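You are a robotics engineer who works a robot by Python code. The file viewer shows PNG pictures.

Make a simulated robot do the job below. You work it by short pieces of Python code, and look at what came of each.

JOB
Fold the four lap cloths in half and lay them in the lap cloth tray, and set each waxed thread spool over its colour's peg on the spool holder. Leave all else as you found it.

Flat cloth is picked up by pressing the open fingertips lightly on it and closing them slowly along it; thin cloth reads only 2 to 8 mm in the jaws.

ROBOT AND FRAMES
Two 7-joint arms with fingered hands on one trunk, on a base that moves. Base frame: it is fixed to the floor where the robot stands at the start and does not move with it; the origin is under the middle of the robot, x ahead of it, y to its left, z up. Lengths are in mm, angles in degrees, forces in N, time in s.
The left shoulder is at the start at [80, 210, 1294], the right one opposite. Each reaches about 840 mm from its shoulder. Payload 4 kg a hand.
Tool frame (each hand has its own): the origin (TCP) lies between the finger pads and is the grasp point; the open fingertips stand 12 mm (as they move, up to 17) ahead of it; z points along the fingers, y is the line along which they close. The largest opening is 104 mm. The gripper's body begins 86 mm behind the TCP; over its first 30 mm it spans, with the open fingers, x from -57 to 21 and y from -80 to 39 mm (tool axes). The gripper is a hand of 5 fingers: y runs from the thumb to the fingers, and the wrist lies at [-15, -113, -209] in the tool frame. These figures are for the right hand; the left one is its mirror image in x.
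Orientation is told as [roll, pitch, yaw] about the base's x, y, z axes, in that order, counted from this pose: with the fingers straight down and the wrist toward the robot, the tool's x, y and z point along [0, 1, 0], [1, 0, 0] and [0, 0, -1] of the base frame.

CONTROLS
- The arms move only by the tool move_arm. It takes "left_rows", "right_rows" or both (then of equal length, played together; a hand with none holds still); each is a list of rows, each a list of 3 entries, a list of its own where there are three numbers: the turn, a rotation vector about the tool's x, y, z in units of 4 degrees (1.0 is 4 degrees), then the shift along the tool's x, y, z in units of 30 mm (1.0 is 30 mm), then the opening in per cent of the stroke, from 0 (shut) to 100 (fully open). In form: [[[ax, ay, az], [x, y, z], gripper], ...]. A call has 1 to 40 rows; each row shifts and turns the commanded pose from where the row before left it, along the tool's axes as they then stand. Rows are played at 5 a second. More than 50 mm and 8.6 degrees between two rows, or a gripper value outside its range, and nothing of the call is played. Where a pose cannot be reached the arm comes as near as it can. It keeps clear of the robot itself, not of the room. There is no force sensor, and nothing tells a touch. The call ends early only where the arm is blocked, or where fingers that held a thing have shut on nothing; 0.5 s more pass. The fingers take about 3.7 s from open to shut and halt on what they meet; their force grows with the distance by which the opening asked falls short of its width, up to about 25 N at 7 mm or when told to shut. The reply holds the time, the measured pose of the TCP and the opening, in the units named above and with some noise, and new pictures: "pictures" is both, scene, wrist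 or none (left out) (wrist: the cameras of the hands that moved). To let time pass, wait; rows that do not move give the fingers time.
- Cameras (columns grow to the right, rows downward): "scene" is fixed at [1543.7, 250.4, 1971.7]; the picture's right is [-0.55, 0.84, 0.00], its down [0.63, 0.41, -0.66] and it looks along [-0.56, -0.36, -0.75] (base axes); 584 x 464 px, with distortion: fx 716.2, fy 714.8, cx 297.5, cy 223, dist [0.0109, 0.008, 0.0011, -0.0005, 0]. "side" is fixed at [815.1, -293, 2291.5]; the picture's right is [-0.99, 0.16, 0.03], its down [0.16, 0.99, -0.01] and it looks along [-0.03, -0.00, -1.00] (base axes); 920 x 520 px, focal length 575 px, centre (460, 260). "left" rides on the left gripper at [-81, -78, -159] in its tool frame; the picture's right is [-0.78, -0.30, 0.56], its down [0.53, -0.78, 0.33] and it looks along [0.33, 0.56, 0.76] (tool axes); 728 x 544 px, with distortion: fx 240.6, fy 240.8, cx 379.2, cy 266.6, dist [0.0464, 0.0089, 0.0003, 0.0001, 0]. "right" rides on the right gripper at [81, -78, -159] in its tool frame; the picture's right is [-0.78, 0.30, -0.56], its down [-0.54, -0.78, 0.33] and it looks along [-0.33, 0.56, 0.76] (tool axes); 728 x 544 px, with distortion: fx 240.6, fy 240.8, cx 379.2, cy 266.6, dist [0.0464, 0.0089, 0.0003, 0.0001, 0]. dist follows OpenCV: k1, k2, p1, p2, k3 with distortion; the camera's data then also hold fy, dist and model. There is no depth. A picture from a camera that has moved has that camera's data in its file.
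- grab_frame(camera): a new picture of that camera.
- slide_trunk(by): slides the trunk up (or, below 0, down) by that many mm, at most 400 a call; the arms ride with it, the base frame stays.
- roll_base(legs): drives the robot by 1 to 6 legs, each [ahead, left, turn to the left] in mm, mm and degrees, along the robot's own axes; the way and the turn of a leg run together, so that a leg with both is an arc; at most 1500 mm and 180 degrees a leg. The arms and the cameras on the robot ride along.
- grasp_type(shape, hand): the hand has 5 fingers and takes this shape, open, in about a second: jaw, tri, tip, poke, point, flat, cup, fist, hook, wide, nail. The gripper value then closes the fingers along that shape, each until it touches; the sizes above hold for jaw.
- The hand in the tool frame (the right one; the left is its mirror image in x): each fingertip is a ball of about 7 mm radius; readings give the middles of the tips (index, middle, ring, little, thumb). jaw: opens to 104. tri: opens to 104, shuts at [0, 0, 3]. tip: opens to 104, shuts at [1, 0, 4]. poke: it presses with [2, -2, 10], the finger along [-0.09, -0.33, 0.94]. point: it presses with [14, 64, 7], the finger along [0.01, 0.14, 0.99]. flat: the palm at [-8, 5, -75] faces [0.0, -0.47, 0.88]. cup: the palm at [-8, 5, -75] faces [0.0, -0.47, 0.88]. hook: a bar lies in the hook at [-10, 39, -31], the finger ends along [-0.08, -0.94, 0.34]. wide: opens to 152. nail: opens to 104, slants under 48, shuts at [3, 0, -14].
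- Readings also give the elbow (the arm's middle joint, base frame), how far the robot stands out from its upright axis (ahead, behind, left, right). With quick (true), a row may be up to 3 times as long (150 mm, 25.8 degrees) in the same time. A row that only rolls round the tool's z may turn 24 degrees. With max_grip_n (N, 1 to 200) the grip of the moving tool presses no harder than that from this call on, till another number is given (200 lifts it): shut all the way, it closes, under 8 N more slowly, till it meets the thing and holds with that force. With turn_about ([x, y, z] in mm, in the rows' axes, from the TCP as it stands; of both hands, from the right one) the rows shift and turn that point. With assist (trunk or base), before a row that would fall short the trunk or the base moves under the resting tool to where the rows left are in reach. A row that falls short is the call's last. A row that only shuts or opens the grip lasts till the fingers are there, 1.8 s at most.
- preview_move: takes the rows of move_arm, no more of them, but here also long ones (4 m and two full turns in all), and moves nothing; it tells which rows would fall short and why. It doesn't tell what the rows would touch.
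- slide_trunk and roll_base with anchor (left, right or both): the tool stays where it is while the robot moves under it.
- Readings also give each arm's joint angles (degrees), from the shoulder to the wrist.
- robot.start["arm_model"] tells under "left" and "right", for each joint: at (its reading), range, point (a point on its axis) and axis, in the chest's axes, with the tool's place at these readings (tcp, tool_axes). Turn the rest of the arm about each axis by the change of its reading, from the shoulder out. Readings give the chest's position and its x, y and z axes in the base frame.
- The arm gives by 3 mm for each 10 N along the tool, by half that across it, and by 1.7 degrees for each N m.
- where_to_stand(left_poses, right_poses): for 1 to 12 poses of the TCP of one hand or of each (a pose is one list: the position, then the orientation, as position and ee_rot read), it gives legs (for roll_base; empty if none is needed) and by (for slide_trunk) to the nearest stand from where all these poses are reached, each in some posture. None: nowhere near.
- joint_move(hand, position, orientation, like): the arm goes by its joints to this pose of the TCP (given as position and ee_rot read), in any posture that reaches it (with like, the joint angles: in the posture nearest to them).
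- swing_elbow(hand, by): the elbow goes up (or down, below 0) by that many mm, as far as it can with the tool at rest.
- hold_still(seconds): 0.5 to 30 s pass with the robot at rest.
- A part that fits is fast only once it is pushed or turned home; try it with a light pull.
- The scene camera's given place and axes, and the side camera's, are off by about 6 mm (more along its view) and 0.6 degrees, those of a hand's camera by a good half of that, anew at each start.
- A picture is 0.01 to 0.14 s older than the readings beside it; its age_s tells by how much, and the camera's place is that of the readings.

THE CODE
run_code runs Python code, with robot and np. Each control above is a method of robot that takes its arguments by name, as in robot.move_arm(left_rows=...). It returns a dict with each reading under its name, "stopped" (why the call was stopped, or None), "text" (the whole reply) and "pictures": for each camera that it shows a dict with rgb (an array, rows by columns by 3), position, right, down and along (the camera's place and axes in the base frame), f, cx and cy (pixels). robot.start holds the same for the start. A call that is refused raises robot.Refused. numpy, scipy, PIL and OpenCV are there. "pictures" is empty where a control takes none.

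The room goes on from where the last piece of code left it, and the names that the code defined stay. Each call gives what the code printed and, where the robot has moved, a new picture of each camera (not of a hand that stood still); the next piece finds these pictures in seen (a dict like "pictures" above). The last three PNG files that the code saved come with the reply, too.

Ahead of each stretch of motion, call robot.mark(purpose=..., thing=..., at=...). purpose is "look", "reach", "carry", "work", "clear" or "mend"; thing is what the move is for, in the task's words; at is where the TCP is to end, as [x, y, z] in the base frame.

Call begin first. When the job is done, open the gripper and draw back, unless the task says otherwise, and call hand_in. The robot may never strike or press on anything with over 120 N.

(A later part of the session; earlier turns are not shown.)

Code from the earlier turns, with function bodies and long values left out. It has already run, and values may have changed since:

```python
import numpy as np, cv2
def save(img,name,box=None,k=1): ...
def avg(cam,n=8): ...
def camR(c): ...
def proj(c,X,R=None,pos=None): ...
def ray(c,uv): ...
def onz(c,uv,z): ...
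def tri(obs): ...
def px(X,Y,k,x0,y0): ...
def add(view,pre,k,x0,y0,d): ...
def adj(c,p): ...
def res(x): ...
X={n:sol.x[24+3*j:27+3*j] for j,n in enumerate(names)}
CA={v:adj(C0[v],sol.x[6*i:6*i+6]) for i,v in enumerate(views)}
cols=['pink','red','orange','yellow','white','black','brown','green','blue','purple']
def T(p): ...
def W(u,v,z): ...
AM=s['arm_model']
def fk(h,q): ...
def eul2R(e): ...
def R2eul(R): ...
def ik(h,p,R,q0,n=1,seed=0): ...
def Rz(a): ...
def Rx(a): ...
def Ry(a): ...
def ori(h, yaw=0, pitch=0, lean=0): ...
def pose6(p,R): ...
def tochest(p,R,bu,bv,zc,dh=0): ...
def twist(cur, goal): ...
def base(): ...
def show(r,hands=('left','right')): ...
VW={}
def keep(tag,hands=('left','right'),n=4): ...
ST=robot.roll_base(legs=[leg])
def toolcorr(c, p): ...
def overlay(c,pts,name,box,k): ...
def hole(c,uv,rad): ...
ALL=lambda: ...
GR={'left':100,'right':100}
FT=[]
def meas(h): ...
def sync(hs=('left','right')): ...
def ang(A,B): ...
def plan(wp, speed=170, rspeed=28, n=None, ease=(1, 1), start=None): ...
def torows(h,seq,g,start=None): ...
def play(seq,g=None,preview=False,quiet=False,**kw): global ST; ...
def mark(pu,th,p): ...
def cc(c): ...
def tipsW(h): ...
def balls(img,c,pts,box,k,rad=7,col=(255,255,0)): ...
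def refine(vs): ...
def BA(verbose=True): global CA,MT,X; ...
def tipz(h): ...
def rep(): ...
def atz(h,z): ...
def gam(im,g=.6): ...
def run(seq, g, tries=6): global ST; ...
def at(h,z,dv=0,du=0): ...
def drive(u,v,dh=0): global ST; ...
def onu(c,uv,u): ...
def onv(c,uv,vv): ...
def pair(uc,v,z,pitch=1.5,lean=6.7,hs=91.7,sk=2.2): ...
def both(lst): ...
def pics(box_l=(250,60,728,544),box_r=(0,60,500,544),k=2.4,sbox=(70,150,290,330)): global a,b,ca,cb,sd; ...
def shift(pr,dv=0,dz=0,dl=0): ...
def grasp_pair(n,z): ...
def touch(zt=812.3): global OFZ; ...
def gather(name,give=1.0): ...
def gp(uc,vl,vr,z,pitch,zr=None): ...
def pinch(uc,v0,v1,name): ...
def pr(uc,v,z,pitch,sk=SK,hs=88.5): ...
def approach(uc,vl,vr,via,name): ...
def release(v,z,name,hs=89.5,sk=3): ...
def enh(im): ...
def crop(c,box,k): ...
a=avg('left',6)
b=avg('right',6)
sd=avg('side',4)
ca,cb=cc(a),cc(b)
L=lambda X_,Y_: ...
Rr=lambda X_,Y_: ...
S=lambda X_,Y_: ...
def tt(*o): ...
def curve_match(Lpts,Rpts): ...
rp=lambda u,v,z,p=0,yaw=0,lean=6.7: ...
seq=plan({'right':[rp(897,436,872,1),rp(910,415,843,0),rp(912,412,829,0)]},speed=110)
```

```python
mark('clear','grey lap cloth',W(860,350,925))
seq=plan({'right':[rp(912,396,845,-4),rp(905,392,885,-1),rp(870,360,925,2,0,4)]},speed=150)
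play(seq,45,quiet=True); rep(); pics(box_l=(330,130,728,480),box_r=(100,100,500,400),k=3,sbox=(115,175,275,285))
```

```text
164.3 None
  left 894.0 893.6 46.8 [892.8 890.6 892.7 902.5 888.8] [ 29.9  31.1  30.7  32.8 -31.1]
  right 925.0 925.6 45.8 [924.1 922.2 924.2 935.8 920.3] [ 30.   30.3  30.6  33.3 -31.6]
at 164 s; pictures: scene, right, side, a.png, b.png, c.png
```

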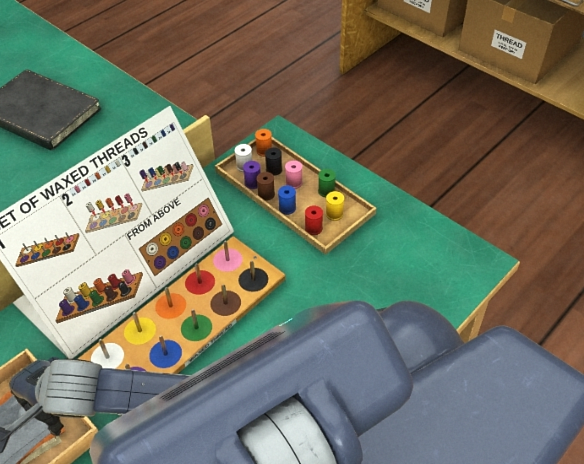

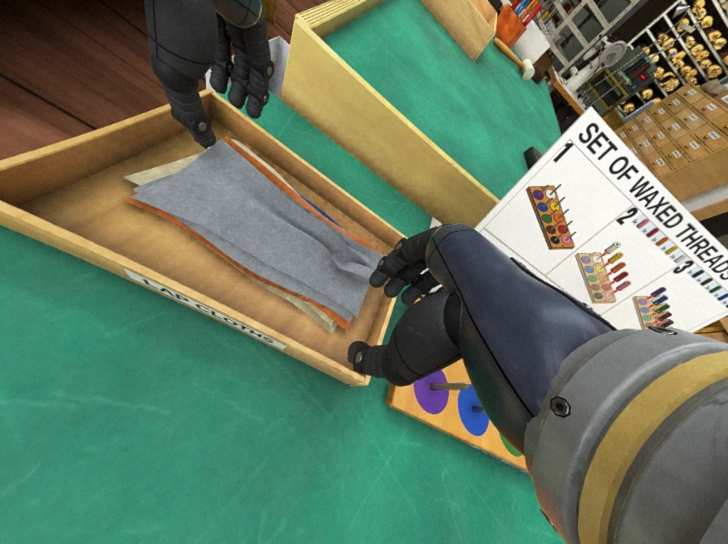

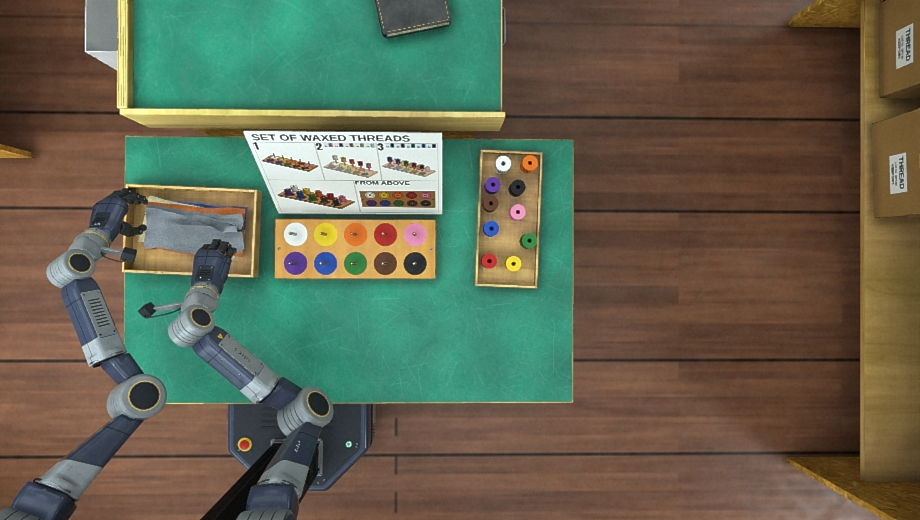

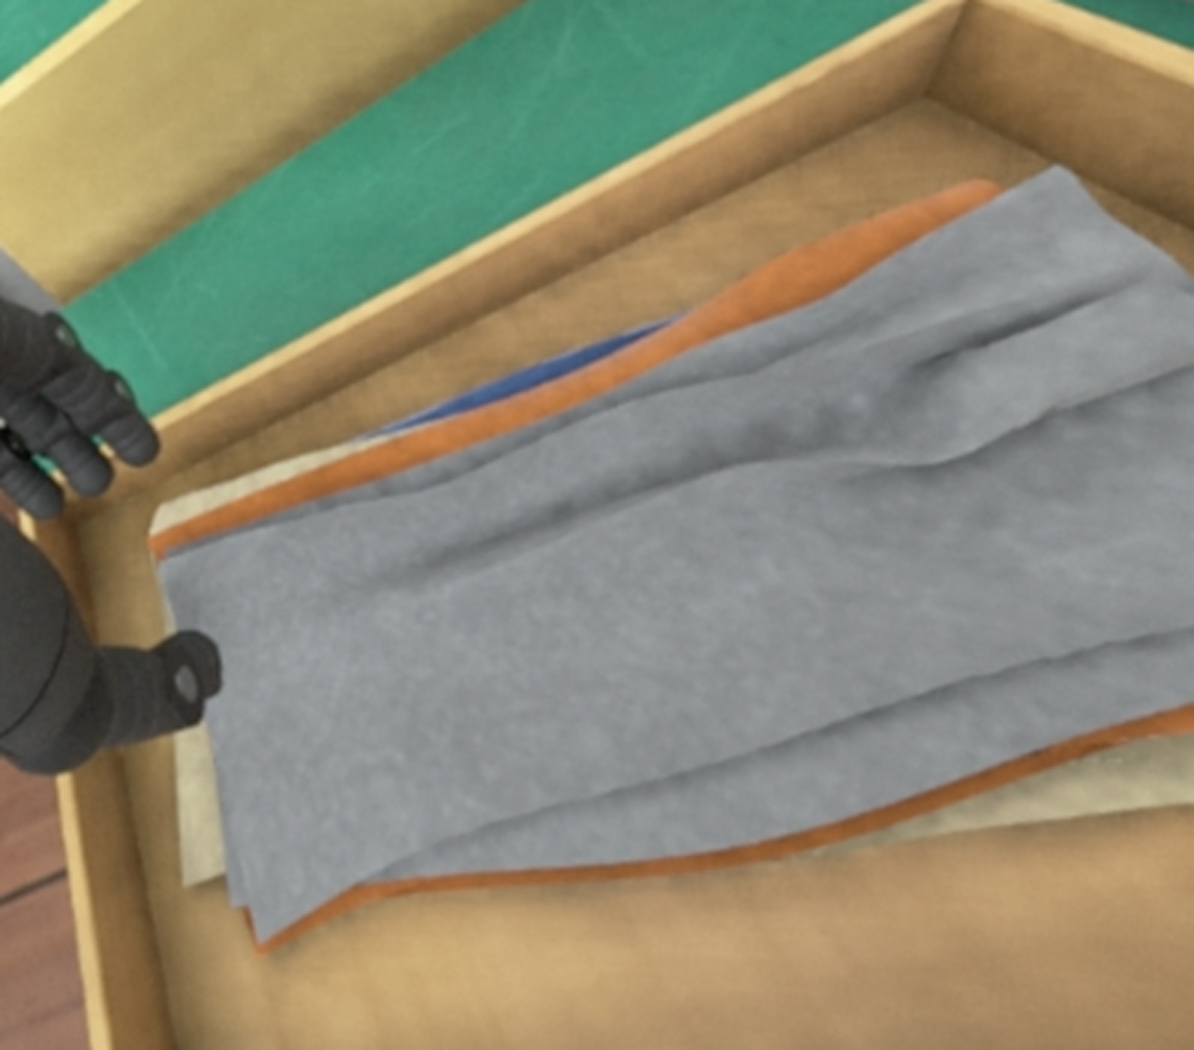

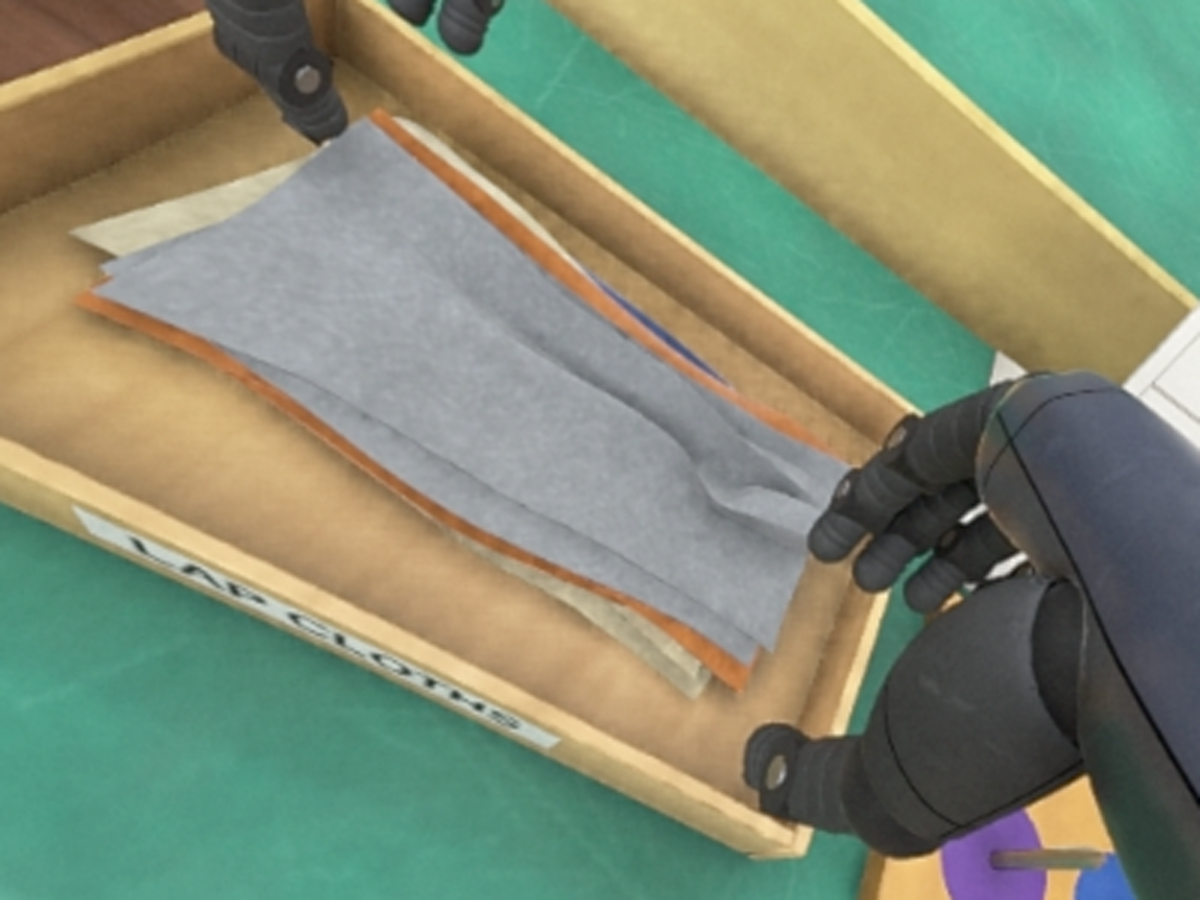

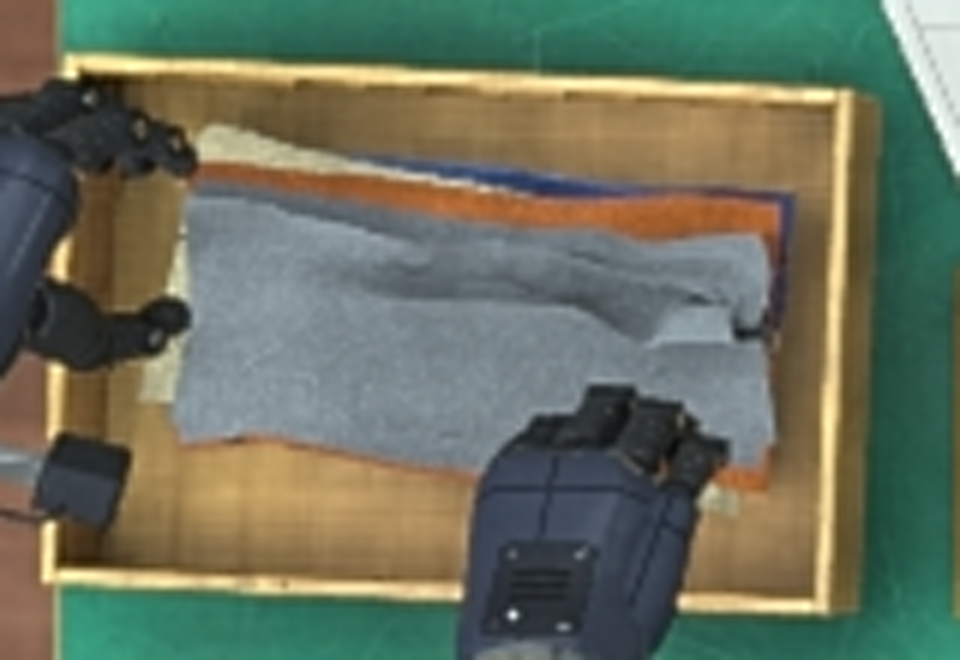

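```python
a['hand']='left'; b['hand']='right'; ca,cb=cc(a),cc(b)
L=lambda X_,Y_:(ca,px(X_,Y_,3,330,130)); Rr=lambda X_,Y_:(cb,px(X_,Y_,3,100,100)); S=lambda X_,Y_:(CA['side'],px(X_,Y_,6,115,175))
print('kink',tt(L(930,465),Rr(718,503),S(648,346)))
print('crease',tt(L(905,376),Rr(745,487),S(668,307)))
print('fold R',tt(L(1058,166),S(764,236)))
print('top R',tt(Rr(773,655),S(775,440)),'bot R',tt(Rr(750,666),S(765,464)))
print('left top',tt(L(260,938),Rr(92,291),S(181,440)),'left bot',tt(L(231,903),Rr(103,265)),'fold L',tt(L(159,566),Rr(365,118),S(187,198)))
print('fold line',[T(onz(*S(x,y),840)[0]).round(0) for x,y in[(300,195),(400,210),(500,228),(600,228),(650,241),(700,237)]])
print('valley',[T(onz(*S(x,y),830)[0]).round(0) for x,y in[(400,295),(500,300),(580,305),(630,332),(700,303)]])
print('lobe crest',[T(onz(*S(x,y),838)[0]).round(0) for x,y in[(400,240),(500,245),(580,255),(650,272),(700,285)]])
save(gam(sd['rgb'],1.3),'c.png',(135,190,255,262),11)
F=[(f[2],np.array(f[3])) for f in FT if f[0]=='right' and f[1]=='jaw']
for o,t in sorted(F,key=lambda f:f[0])[-6:]: print(o,t[1],t[4])
print(ST['right_fingertips'])
```

```text
kink (array([897., 442., 827.]), [np.float64(3.3), np.float64(1.6), np.float64(0.6)])
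crease (array([888., 458., 828.]), [np.float64(4.3), np.float64(0.7), np.float64(0.8)])
fold R (array([843., 486., 842.]), [np.float64(1.3), np.float64(0.2)])
top R (array([846., 400., 817.]), [np.float64(1.0), np.float64(0.5)]) bot R (array([852., 391., 814.]), [np.float64(0.1), np.float64(0.0)])
left top (array([1095.,  399.,  818.]), [np.float64(1.2), np.float64(0.6), np.float64(0.4)]) left bot (array([1099.,  408.,  820.]), [np.float64(0.6), np.float64(0.8)]) fold L (array([1081.,  500.,  842.]), [np.float64(1.3), np.float64(0.7), np.float64(0.5)])
fold line [array([1035.,  502.,  840.]), array([994., 496., 840.]), array([952., 488., 840.]), array([911., 489., 840.]), array([890., 483., 840.]), array([870., 485., 840.])]
valley [array([998., 461., 830.]), array([956., 459., 830.]), array([923., 457., 830.]), array([902., 446., 830.]), array([873., 458., 830.])]
lobe crest [array([994., 483., 838.]), array([953., 482., 838.]), array([920., 478., 838.]), array([891., 471., 838.]), array([870., 465., 838.])]
58.4 [-11.3  36.    3.9] [ -0.2 -37.6   4.4]
58.7 [-11.3  36.    3.9] [ -0.1 -38.2   2.6]
60.0 [-11.3  36.6   3.4] [ -0.1 -39.6   3.1]
62.8 [-11.3  38.4   4.2] [  0.2 -39.    2.4]
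62.9 [-11.4  36.7   3.9] [  0.4 -42.4   2.6]
63.0 [-11.3  38.4   4.2] [  0.2 -39.    2.4]
[[5.6, 30.0, 3.1], [-10.9, 30.3, 3.8], [-28.9, 30.6, 0.5], [-41.5, 33.3, -11.9], [0.9, -31.6, 4.2]]
at 164 s; pictures: c.png
```

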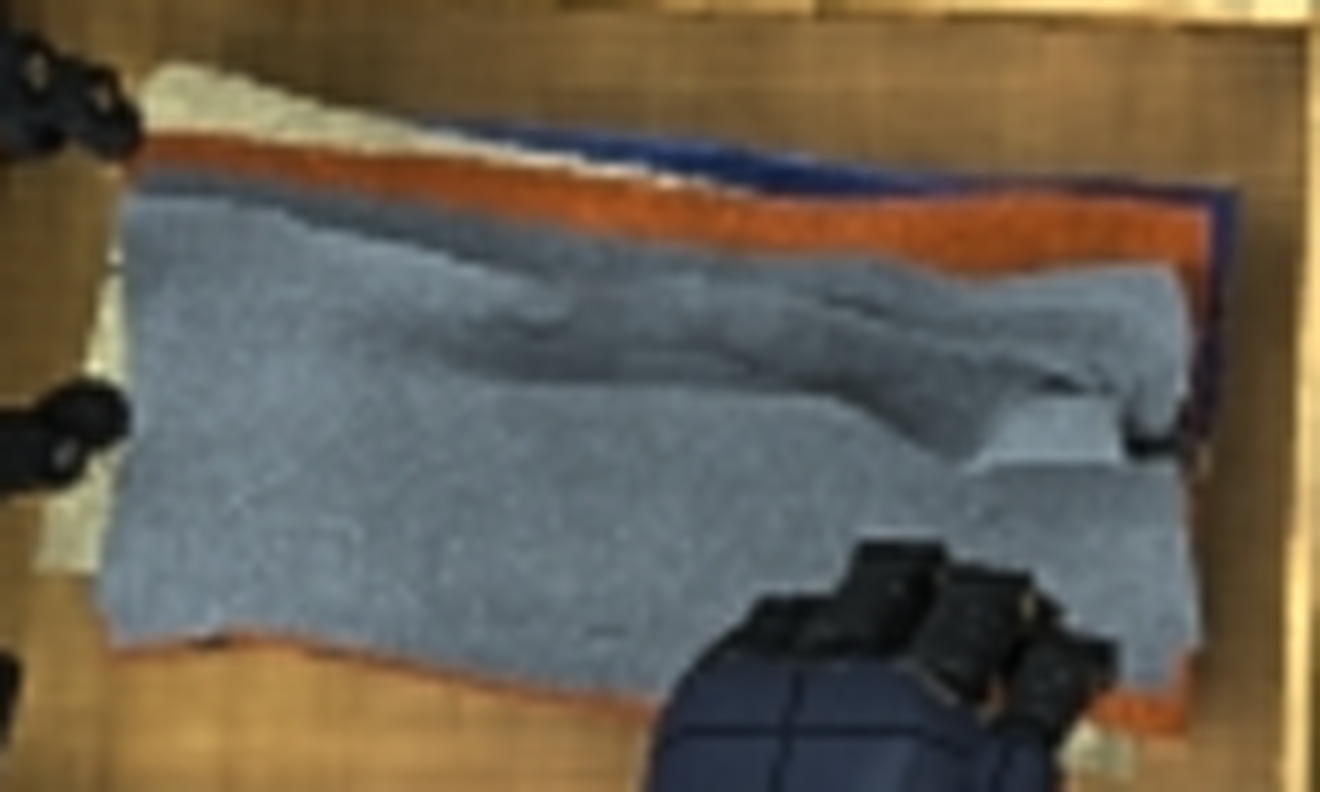

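```python
mark('reach','pink waxed thread spool',W(153,493,846))
ST=robot.grasp_type(shape='tri',hand='right'); GR['right']=100
print(ST['text'][:1500])
print(AM['right']['range'])
b=avg('right',4); save(gam(b['rgb'],.6),'b.png',(280,130,560,450),4); sd=avg('side',4); save(gam(sd['rgb'],.7),'c.png',(125,215,265,355),8)
```

```text
clock: 165.2
left_position: [1518.2, -520.6, 893.7]
left_ee_rot: [-6.9, -4.3, -99.6]
left_opening: 46.8
left_shape: jaw
left_fingertips: [[-5.9, 29.9, 3.8], [11.5, 31.1, 4.0], [28.1, 30.7, -0.2], [43.0, 32.8, -11.7], [0.1, -31.1, 2.5]]
left_joint angles: [-21.0, 48.9, 58.5, 56.0, -13.7, -53.5, -31.3]
left_elbow: [1492.0, -110.0, 1089.0]
right_position: [1348.7, -371.1, 926.0]
right_ee_rot: [4.1, -2.1, -99.4]
right_opening: 95.0
right_shape: tri
right_fingertips: [[8.7, 57.6, 3.5], [-8.9, 58.2, 4.3], [-24.8, -6.8, -51.1], [-35.5, -8.3, -56.0], [-0.1, -58.6, 1.2]]
right_joint angles: [-2.0, 34.2, -41.7, 78.7, -1.9, -73.3, 45.9]
right_elbow: [1170.0, -13.0, 1038.0]
trunk travel left (down, up): [-669.0, 171.0]
robot x, y, heading: [1425.5, 185.8, -99.6]
stands out: [740.0, 270.0, 300.0, 280.0]
chest position: [1423.8, 180.5, 1294.4]
chest axes: [[-0.1668, -0.986, -0.003], [0.986, -0.1668, -0.0002], [-0.0003, -0.003, 1.0]]
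[[-107.0, 107.0], [-66.0, 124.0], [-147.0, 147.0], [2.0, 147.0], [-164.0, 164.0], [-115.0, 115.0], [-172.0, 172.0]]
at 166 s; pictures: scene, right, side, b.png, c.png
```

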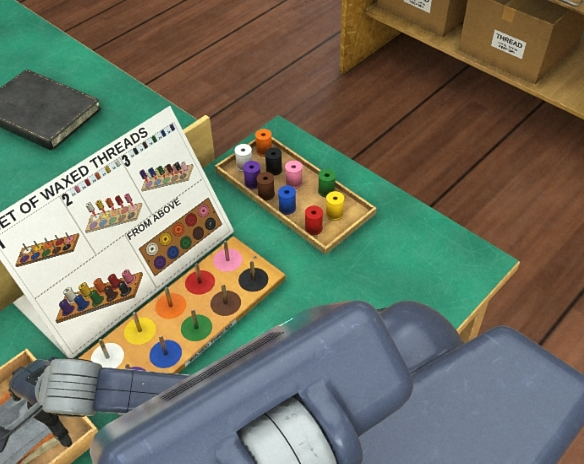

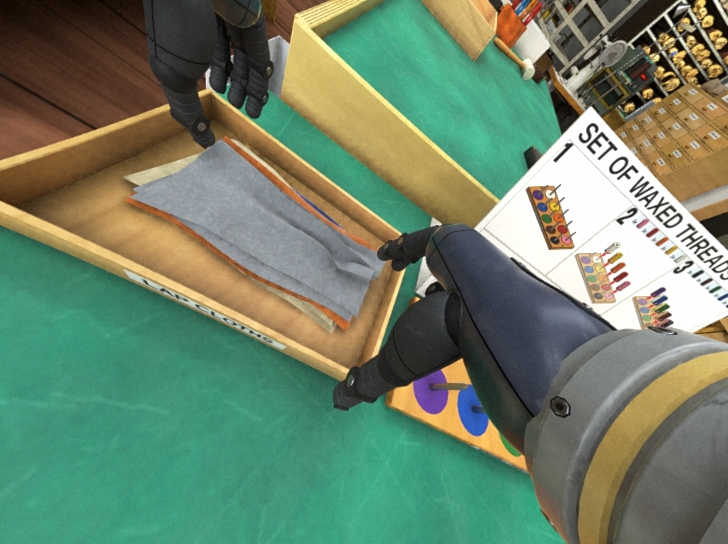

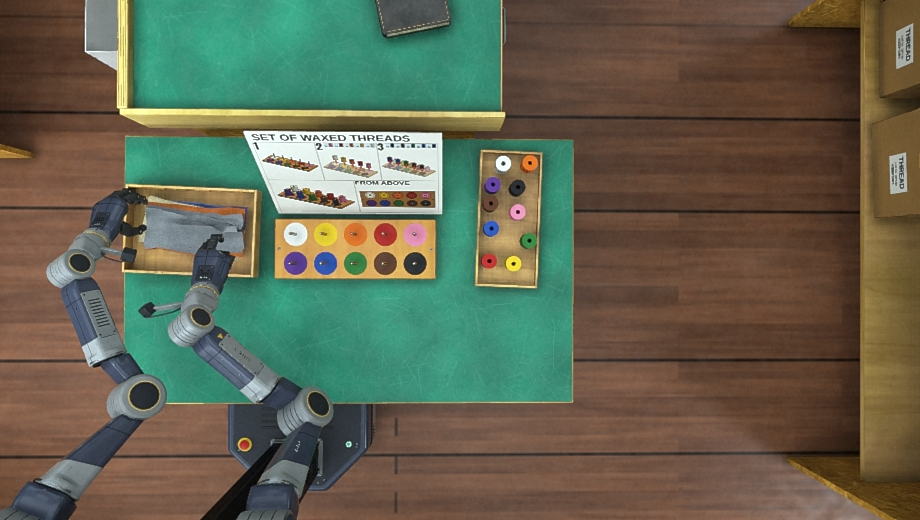

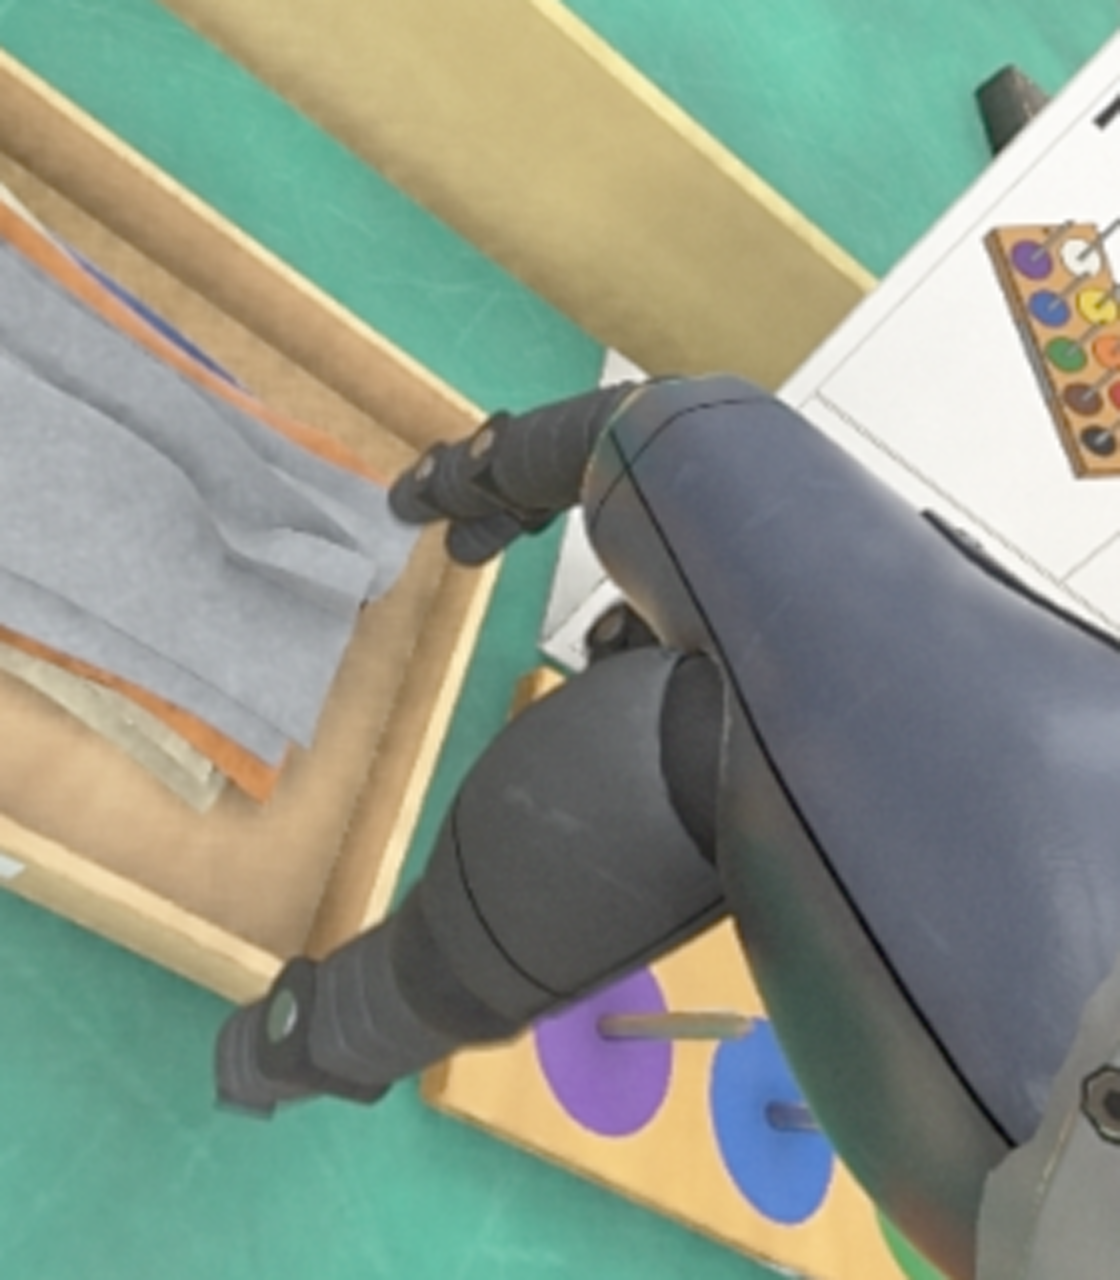

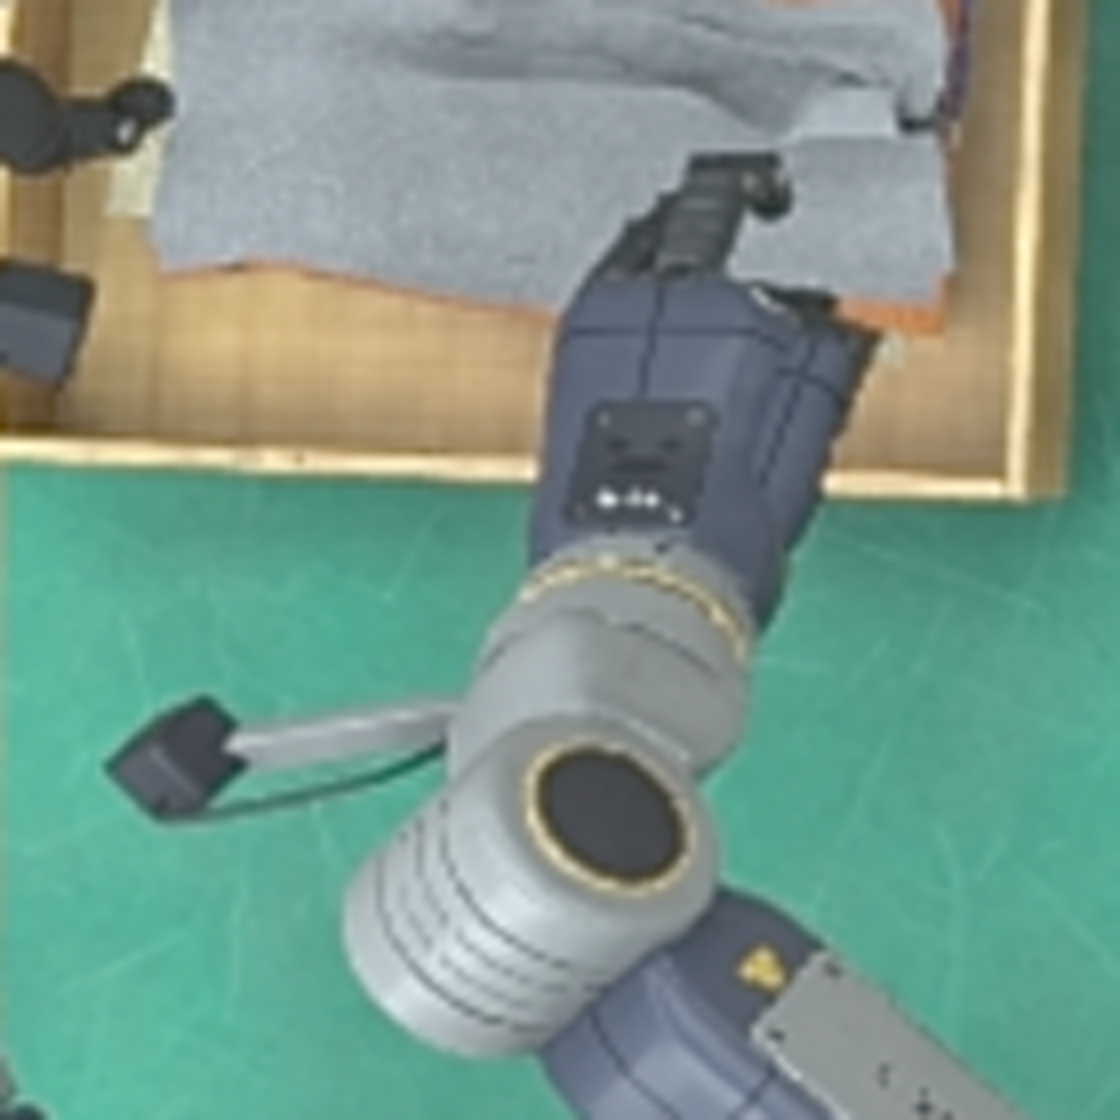

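```python
b['hand']='right'; cb=cc(b)
pl,Rl=meas('left')
j=tri([(ca,px(186,683,3,330,130)),(cb,px(307,79,3,100,100))]); print('thumb joint (left tool)',Rl.T@(j-pl))
def handpts(g):
    y=7+.52*g; P=[]
    for sx in(1,-1): P+=[(sx*8.8,y-.5,3.5,8),(sx*9.5,y+2,-5,9),(sx*10,y+5,-14,10.5),(sx*12,y+9,-30,11.5)]
    P+=[(0,-y-1,3,8),(0,-y-6,-3,9.5),(0,-y-13,-10,12),(0,-y-18,-22,12),(0,-y-20,-36,13),(0,-y-18,-50,15)]
    P+=[(-27,12,-42,11),(-40,10,-48,11)]
    return np.array(P)
def cyl_d(P,c,r,z0,z1):
    dr=np.hypot(P[:,0]-c[0],P[:,1]-c[1])-r; dz=np.maximum(P[:,2]-z1,z0-P[:,2])
    return np.where((dr>0)&(dz>0),np.hypot(dr,dz),np.maximum(dr,dz))
def clear(pT,yaw,g,obs):
    H=handpts(g); R=ori('right',yaw); P=T(W(*pT)+H[:,:3]@R.T)
    return min([(cyl_d(P,*o)-H[:,3]).min() for o in obs]+[99])
SP={c:T(X['s_'+c]) for c in cols}; PG={c:T(X['d_'+c]) for c in cols}
print(cols)
yaws=list(range(-60,61,10)); print('yaw     ',yaws)
for i,c in enumerate(cols):
    obs=[(SP[k],19.8,806,858) for k in cols[i+1:]]
    print('pick %-7s'%c,[int(clear((*SP[c][:2],848.5),y,50,obs)) for y in yaws])
for i,c in enumerate(cols):
    obs=[(PG[k],19.8,819,871.5) for k in cols[:i]]+[(PG[k],4,819,878) for k in cols if k!=c]
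    print('put  %-7s'%c,[int(clear((*PG[c][:2],862),y,50,obs)) for y in yaws])
```

```text
thumb joint (left tool) [-10.52 -41.3  -21.26]
['pink', 'red', 'orange', 'yellow', 'white', 'black', 'brown', 'green', 'blue', 'purple']
yaw      [-60, -50, -40, -30, -20, -10, 0, 10, 20, 30, 40, 50, 60]
pick pink    [0, 1, 2, -2, -4, -4, -2, -4, -4, -2, 2, 3, 2]
pick red     [0, 4, 11, 14, 12, 13, 14, 12, 13, 16, 10, 2, -4]
pick orange  [2, 0, -6, -9, -9, -5, 1, 8, 16, 19, 13, 7, 2]
pick yellow  [2, 1, 2, 2, 1, 2, 5, 10, 16, 23, 27, 28, 29]
pick white   [1, -6, -11, -11, -11, -11, -5, 0, -5, -8, -7, -2, 3]
pick black   [1, 2, 6, 12, 20, 28, 31, 25, 18, 11, 5, 0, -3]
pick brown   [0, -5, -11, -13, -14, -13, -13, -14, -13, -10, -4, 1, 8]
pick green   [44, 52, 60, 68, 69, 62, 55, 48, 42, 37, 33, 30, 30]
pick blue    [54, 48, 44, 40, 39, 39, 41, 39, 39, 41, 45, 50, 52]
pick purple  [99, 99, 99, 99, 99, 99, 99, 99, 99, 99, 99, 99, 99]
put  pink    [25, 33, 32, 23, 15, 10, 7, 10, 16, 23, 32, 27, 23]
put  red     [10, 14, 19, 23, 16, 10, 8, 10, 16, 23, 26, 18, 11]
put  orange  [9, 13, 19, 23, 16, 10, 8, 10, 16, 23, 26, 18, 11]
put  yellow  [9, 13, 19, 23, 15, 9, 7, 10, 15, 23, 26, 18, 11]
put  white   [9, 13, 19, 24, 16, 10, 8, 10, 16, 23, 26, 18, 10]
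put  black   [24, 17, 12, 7, 5, 5, 7, 5, 5, 7, 12, 17, 23]
put  brown   [9, 14, 12, 8, 5, 5, 7, 5, 5, 8, 12, 17, 11]
put  green   [9, 13, 12, 7, 5, 5, 7, 5, 5, 7, 12, 17, 10]
put  blue    [10, 14, 11, 7, 5, 5, 7, 5, 5, 7, 12, 17, 11]
put  purple  [9, 13, 12, 8, 5, 5, 7, 5, 5, 8, 12, 17, 10]
at 166 s; pictures: none, as the robot has not moved
```

```python
def handpts(g):
    y=7+.52*g; P=[]
    for sx in(1,-1): P+=[(sx*8.8,y-.5,3.5,8),(sx*9.5,y+2,-5,9),(sx*10,y+4,-14,10.5),(sx*12,y+8,-30,11.5)]
    P+=[(0,-y-1,3,8),(0,-y-4,-4,9),(0,-y-7,-12,10),(0,-y-11,-21,12),(0,-y-13,-36,12),(0,-y-13,-50,15)]
    P+=[(-27,12,-42,11),(-40,10,-48,11)]
    return np.array(P)
yaws=np.arange(-70,71,5)
CL={(c,k):np.array([clear((*SP[c][:2],849.5),y,48,[(SP[k],19.8,806,858)]) for y in yaws]) for c in cols for k in cols if c!=k}
def cl(c,rest): return np.min([CL[(c,k)] for k in rest]+[np.full(len(yaws),30.)],0)
np.set_printoptions(linewidth=220)
print('       ',yaws)
for order in (cols,['red','yellow','orange','pink','white','green','blue','black','brown','purple']):
    for i,c in enumerate(order): print('%-7s'%c,np.round(cl(c,order[i+1:])).astype(int))
    print()
v=VW['8r'] if '8r' in VW else None
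sd=avg('side',6); save(sd['rgb'],'c.png',(240,125,450,220),7)
save(gam(b['rgb'],1.2),'b.png',(480,100,728,340),5)
```

```text
[-70 -65 -60 -55 -50 -45 -40 -35 -30 -25 -20 -15 -10  -5   0   5  10  15  20  25  30  35  40  45  50  55  60  65  70]
pink    [10  9  8  8  8  6  3  1 -1 -2 -3 -3 -3 -2 -1 -2 -3 -3 -3 -2 -1  1  3  6  5  5  5  5  6]
red     [-3 -1  1  3  5  8 11 14 16 15 15 15 16 17 16 15 15 15 15 16 18 17 13 10  7  4  1 -1 -3]
orange  [ 3  6  8  9  6  4  2  0  0 -1  0  1  3  5  7 10 13 16 20 23 20 17 14 11  8  6  4  2  1]
yellow  [ 8  6  5  4  4  4  5  6  5  4  4  4  4  6  7  9 12 14 17 20 23 27 29 29 30 30 30 30 30]
white   [11  8  5  2 -1 -4 -5 -6 -6 -6 -6 -6 -5 -3  0  3  6  5  3  2  1  1  2  3  5  7  9 12 15]
black   [ 3  6  9  9 10 11 13 15 17 20 24 27 30 30 30 28 25 21 18 15 12  9  6  4  1  0 -1 -2 -2]
brown   [  7   4   1  -2  -5  -8 -11 -12 -12 -13 -13 -12 -12 -12 -12 -13 -13 -13 -12 -12 -10  -7  -4  -1   2   5   8  11  14]
green   [30 30 30 30 30 30 30 30 30 30 30 30 30 30 30 30 30 30 30 30 30 30 30 30 30 30 30 30 30]
blue    [30 30 30 30 30 30 30 30 30 30 30 30 30 30 30 30 30 30 30 30 30 30 30 30 30 30 30 30 30]
purple  [30 30 30 30 30 30 30 30 30 30 30 30 30 30 30 30 30 30 30 30 30 30 30 30 30 30 30 30 30]

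red     [-3 -1  1  3  5  8 11 14 16 15 15 15 16 17 16 15 15 15 15 16 18 17 13 10  7  4  1 -1 -3]
yellow  [ 8  6  5  4  4  4  5  6  5  4  4  4  4  6  7  9 12 14 17 20 23 27 29 29 30 30 30 30 30]
orange  [ 3  6  8  9  6  4  2  0  0 -1  0  1  3  5  7 10 13 16 20 23 20 17 14 11  8  6  4  2  1]
pink    [10  9  8  8  8  6  3  1 -1 -2 -3 -3 -3 -2 -1 -2 -3 -3 -3 -2 -1  1  3  6  5  5  5  5  6]
white   [11  8  5  2 -1 -4 -5 -6 -6 -6 -6 -6 -5 -3  0  3  6  5  3  2  1  1  2  3  5  7  9 12 15]
green   [30 30 30 30 30 30 30 30 30 30 30 30 30 30 30 30 30 30 30 30 30 30 30 30 30 30 30 30 30]
blue    [22 19 16 13 10  7  4  2  0 -1 -2 -3 -2 -2  0 -1 -2 -3 -2 -2 -1  1  3  5  8 11 14 17 20]
black   [ 3  6  9  9 10 11 13 15 17 20 24 27 30 30 30 28 25 21 18 15 12  9  6  4  1  0 -1 -2 -2]
brown   [  7   4   1  -2  -5  -8 -11 -12 -12 -13 -13 -12 -12 -12 -12 -13 -13 -13 -12 -12 -10  -7  -4  -1   2   5   8  11  14]
purple  [30 30 30 30 30 30 30 30 30 30 30 30 30 30 30 30 30 30 30 30 30 30 30 30 30 30 30 30 30]
at 166 s; pictures: c.png, b.png
```

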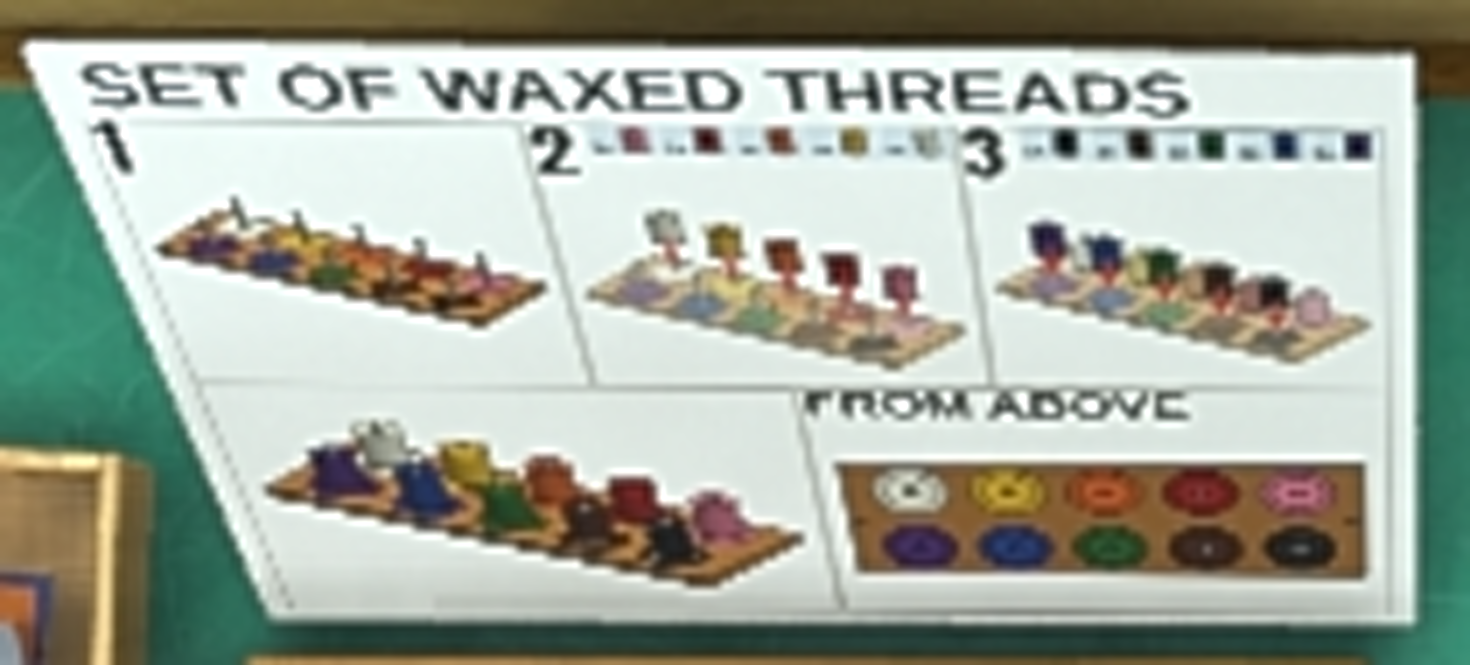

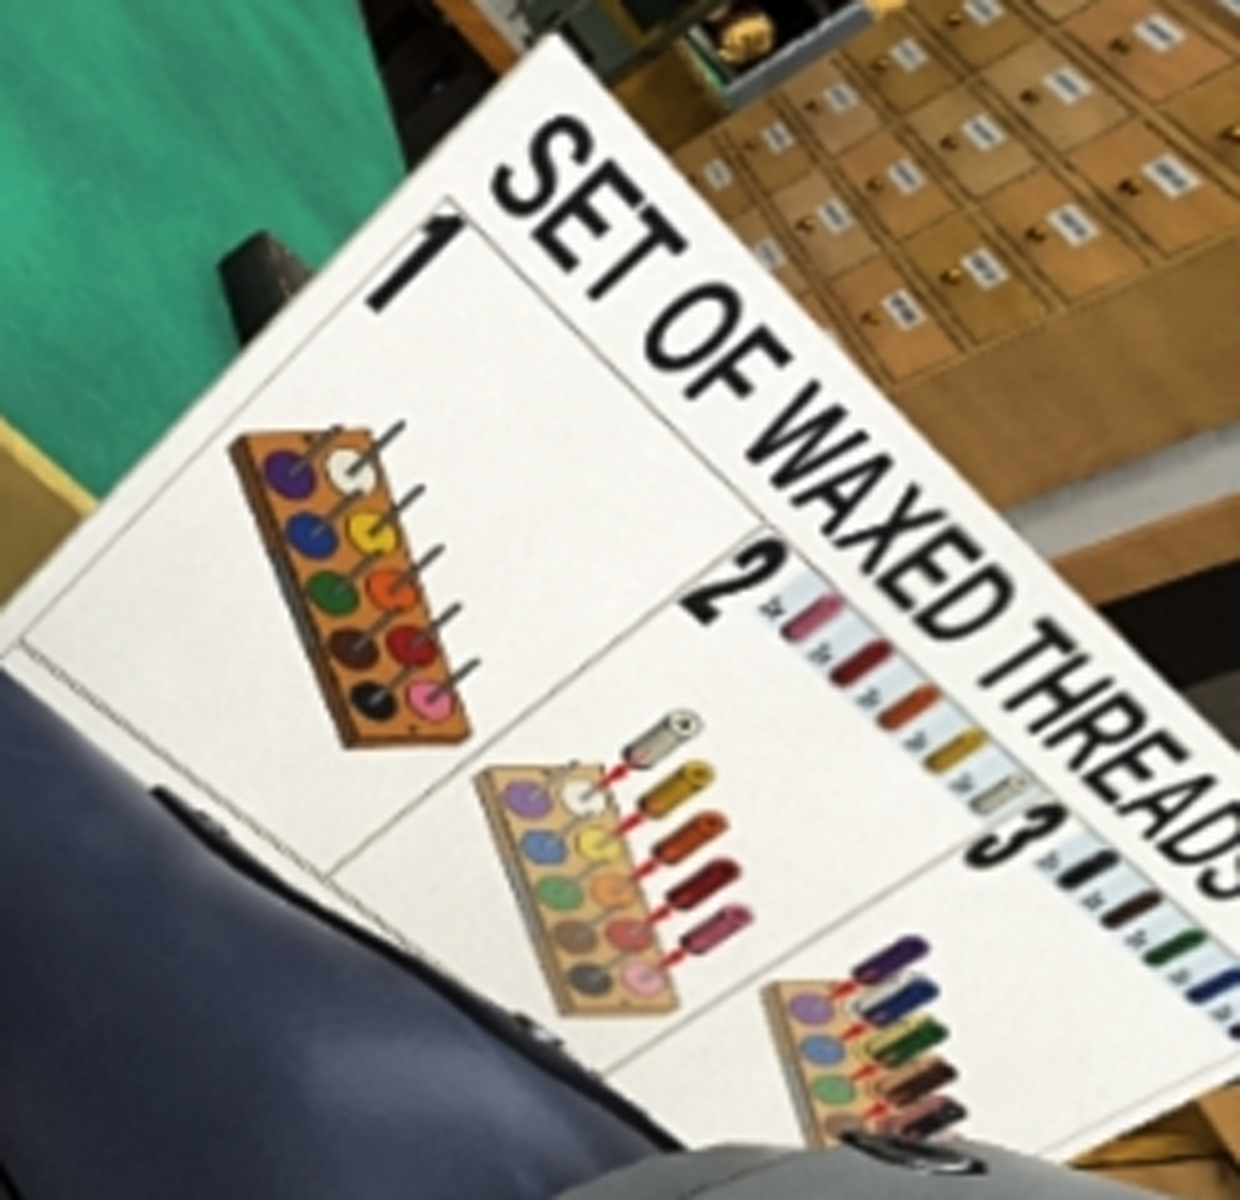

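```python
order=['red','yellow','orange','pink','white','black','green','blue','brown','purple']
YP=dict(red=10,yellow=20,orange=15,pink=45,white=10,black=0,green=10,blue=55,brown=62,purple=20)
YQ=dict(red=25,yellow=30,orange=30,pink=35,white=30,black=35,green=38,blue=45,brown=45,purple=42)
for i,c in enumerate(order):
    obs=[(SP[k],19.8,806,858) for k in order[i+1:]]
    ob2=[(PG[k],19.8,819,871.5) for k in order[:i]]+[(PG[k],4,819,878) for k in cols if k!=c]
    print('%-7s'%c,round(clear((*SP[c][:2],849.5),YP[c],48,obs),1),round(clear((*PG[c][:2],863),YQ[c],48,ob2),1),[int(clear((*PG[c][:2],863),y,48,ob2)) for y in range(0,61,10)])
keys=[(c+' pick',W(*SP[c][:2],849.5),ori('right',YP[c])) for c in order]+[(c+' put',W(*PG[c][:2],863),ori('right',YQ[c])) for c in order]
def sw(p,R,bu,bv,zc=1294): return np.linalg.norm(T(p+R@np.array([-15,-113,-209]))-np.array([bu-210,bv+78,zc]))
for bu in(420,450,480):
    for bv in(-70,-40,-15):
        d=[sw(p,R,bu,bv) for n,p,R in keys]; print(bu,bv,int(min(d)),keys[np.argmin(d)][0],int(max(d)),keys[np.argmax(d)][0])
q0=np.array([10,10,-10,90,0,-50,10.])
for n,p,R in keys:
    e,q=ik('right',*tochest(p,R,450,-40,1294),q0); print('%-12s'%n,round(e,1),q.round(0),int(sw(p,R,450,-40)))
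```

```text
red     14.8 24.2 [15, 17, 21, 27, 34, 28, 24]
yellow  17.3 27.0 [15, 17, 21, 27, 33, 28, 24]
orange  16.2 26.0 [15, 17, 21, 25, 20, 15, 11]
pink    5.6 23.4 [15, 17, 21, 26, 20, 15, 11]
white   5.8 27.3 [16, 17, 21, 27, 28, 21, 15]
black   30.9 11.2 [9, 7, 7, 9, 13, 18, 24]
green   49.2 12.4 [9, 7, 7, 9, 13, 18, 24]
blue    11.1 15.6 [9, 7, 7, 9, 13, 18, 15]
brown   8.9 15.9 [9, 7, 7, 9, 13, 14, 11]
purple  99 14.4 [10, 7, 7, 9, 13, 18, 15]
420 -70 346 red pick 595 white put
420 -40 325 red pick 578 white put
420 -15 308 red pick 565 white put
450 -70 349 red pick 578 orange pick
450 -40 328 red pick 556 white put
450 -15 312 red pick 543 white put
480 -70 355 red pick 587 orange pick
480 -40 334 red pick 561 orange pick
480 -15 316 black put 540 orange pick
red pick     0.0 [ 13.  -9.   0. 106.  15. -63. -26.] 328
yellow pick  0.0 [ 23.  -3.   7. 101.  29. -74. -52.] 350
orange pick  0.0 [ 21.  45.  -5.  39.  27. -54. -41.] 552
pink pick    0.0 [ 29.  29.  -6.  64.  38. -80. -70.] 486
white pick   0.0 [ 15.  39.  -9.  49.  19. -53. -22.] 530
black pick   0.0 [ 20.  27.  -9.  67.  12. -58. -14.] 479
green pick   0.0 [ 28.   8.   1.  91.  24. -70. -42.] 392
blue pick    0.0 [ 25.  20.  -9.  76.  38. -84. -72.] 448
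brown pick   0.0 [ 21.  35.  -8.  56.  41. -82. -78.] 512
purple pick  0.0 [ 17.  30. -11.  63.  24. -60. -32.] 490
red put      0.0 [-12.  17. -25.  84.  -1. -64.  13.] 419
yellow put   0.0 [-34.  36. -23.  59.  -3. -59.  29.] 503
orange put   0.0 [-22.  26. -26.  74.  -0. -62.  19.] 457
pink put     0.0 [  2.  12. -21.  90.  14. -65. -16.] 397
white put    0.0 [-46.  49. -20.  38.  -6. -53.  36.] 556
black put    0.0 [ -1.  -3. -20. 103.   9. -65. -16.] 341
green put    0.0 [-20.  16. -31.  87.  -1. -64.  14.] 410
blue put     0.0 [-31.  27. -30.  73.   3. -61.  16.] 459
brown put    0.0 [ -6.   6. -27.  96.  10. -65. -12.] 373
purple put   0.0 [-44.  38. -25.  56.  -1. -57.  28.] 513
at 166 s; pictures: none, as the robot has not moved
```

```python
BU,BV=460,-45
b0=T([*base()[:2],0]); print(b0)
du,dv=b0[0]-BU,b0[1]-BV
sp=lambda u,v,z,yaw:(W(u,v,z),ori('right',yaw))
tgtR=sp(SP['red'][0]+du,SP['red'][1]+dv-10,905,YP['red'])
wp={'right':[(W(760,275,925),ori('right',4,1,2)),tgtR],
    'left':[(W(1130,370,945),ori('left',0,3,6.7)),(W(b0[0]+420,b0[1]+330,950),ori('left',0,0,6.7))]}
seq=plan(wp,speed=190); n=len(seq['left'])
gg={'right':list(np.round(np.linspace(100,48,n),1)),'left':45}
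mark('reach','red waxed thread spool',W(*SP['red'][:2],849.5))
play(seq,gg,preview=True)
```

```text
[ 855.99 -201.67    0.  ]
PREVIEW 14 rows: ok
at 166 s; pictures: scene, side
```

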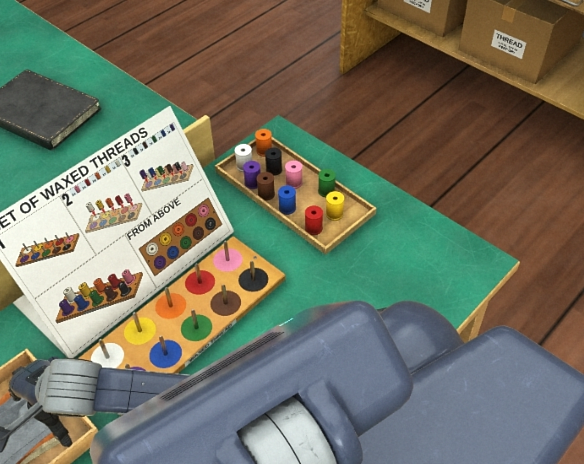

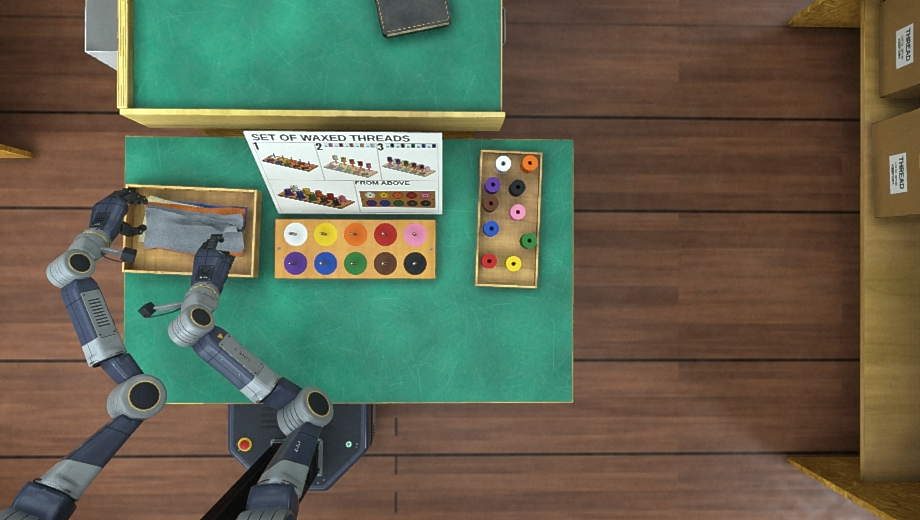

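```python
play(seq,gg)
drive(BU,BV)
print(ST['right_fingertips'],ST['stands out'])
keep('9'); 
save(gam(VW['9r']['rgb'],.8),'b.png',(200,100,520,420),4); save(gam(VW['9l']['rgb'],.8),'a.png',(380,20,728,300),4)
```

```text
t 168.8 stopped None base [1425.5, 185.8, -99.6] [ 856. -202.] chest z 1293.7
right [621.7 203.5 906.3] rpy [ 0.1  0.  10.2] open 49.8 q [ 38.  -7. -21. 116.  14. -76. -28.] elbow [ 674. -170.  999.]
left [1277.9  128.   948.7] rpy [-7.   0.   0.2] open 46.8 q [   2.   25.   74.  109.   15. -111.  -67.] elbow [1050.    2. 1019.]
  err right [ 1.2 -0.1  1.3] 0.19 tips [[8.9, 31.5, 3.9], [-9.1, 31.0, 3.6], [-25.0, -6.9, -55.0], [-35.8, -8.3, -62.0], [-0.2, -32.8, 3.9]]
  err left [ 1.9 -0.3 -1.3] 0.34 tips [[-5.9, 29.9, 3.8], [11.5, 31.1, 4.0], [28.1, 30.7, -0.2], [43.0, 32.8, -11.7], [0.1, -31.1, 2.5]]
t 171.9 stopped None base [1013.8, 91.7, -99.6] [465. -41.] chest z 1293.7
left [890.  289.6 949. ] rpy [-6.9  0.   0.2] open 46.8 q [   2.   25.   74.  109.   15. -111.  -67.] elbow [ 662.  163. 1019.]
right [234.5 365.  905.9] rpy [ 0.1  0.1 10.2] open 50.5 q [ 38.  -7. -21. 116.  14. -76. -27.] elbow [286.  -9. 999.]
[[8.6, 32.1, 4.6], [-8.8, 32.3, 4.6], [-25.0, -6.9, -55.0], [-36.7, -7.8, -61.7], [-0.2, -32.8, 3.9]] [470.0, 270.0, 510.0, 320.0]
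at 172 s; pictures: scene, right, left, side, b.png, a.png
```

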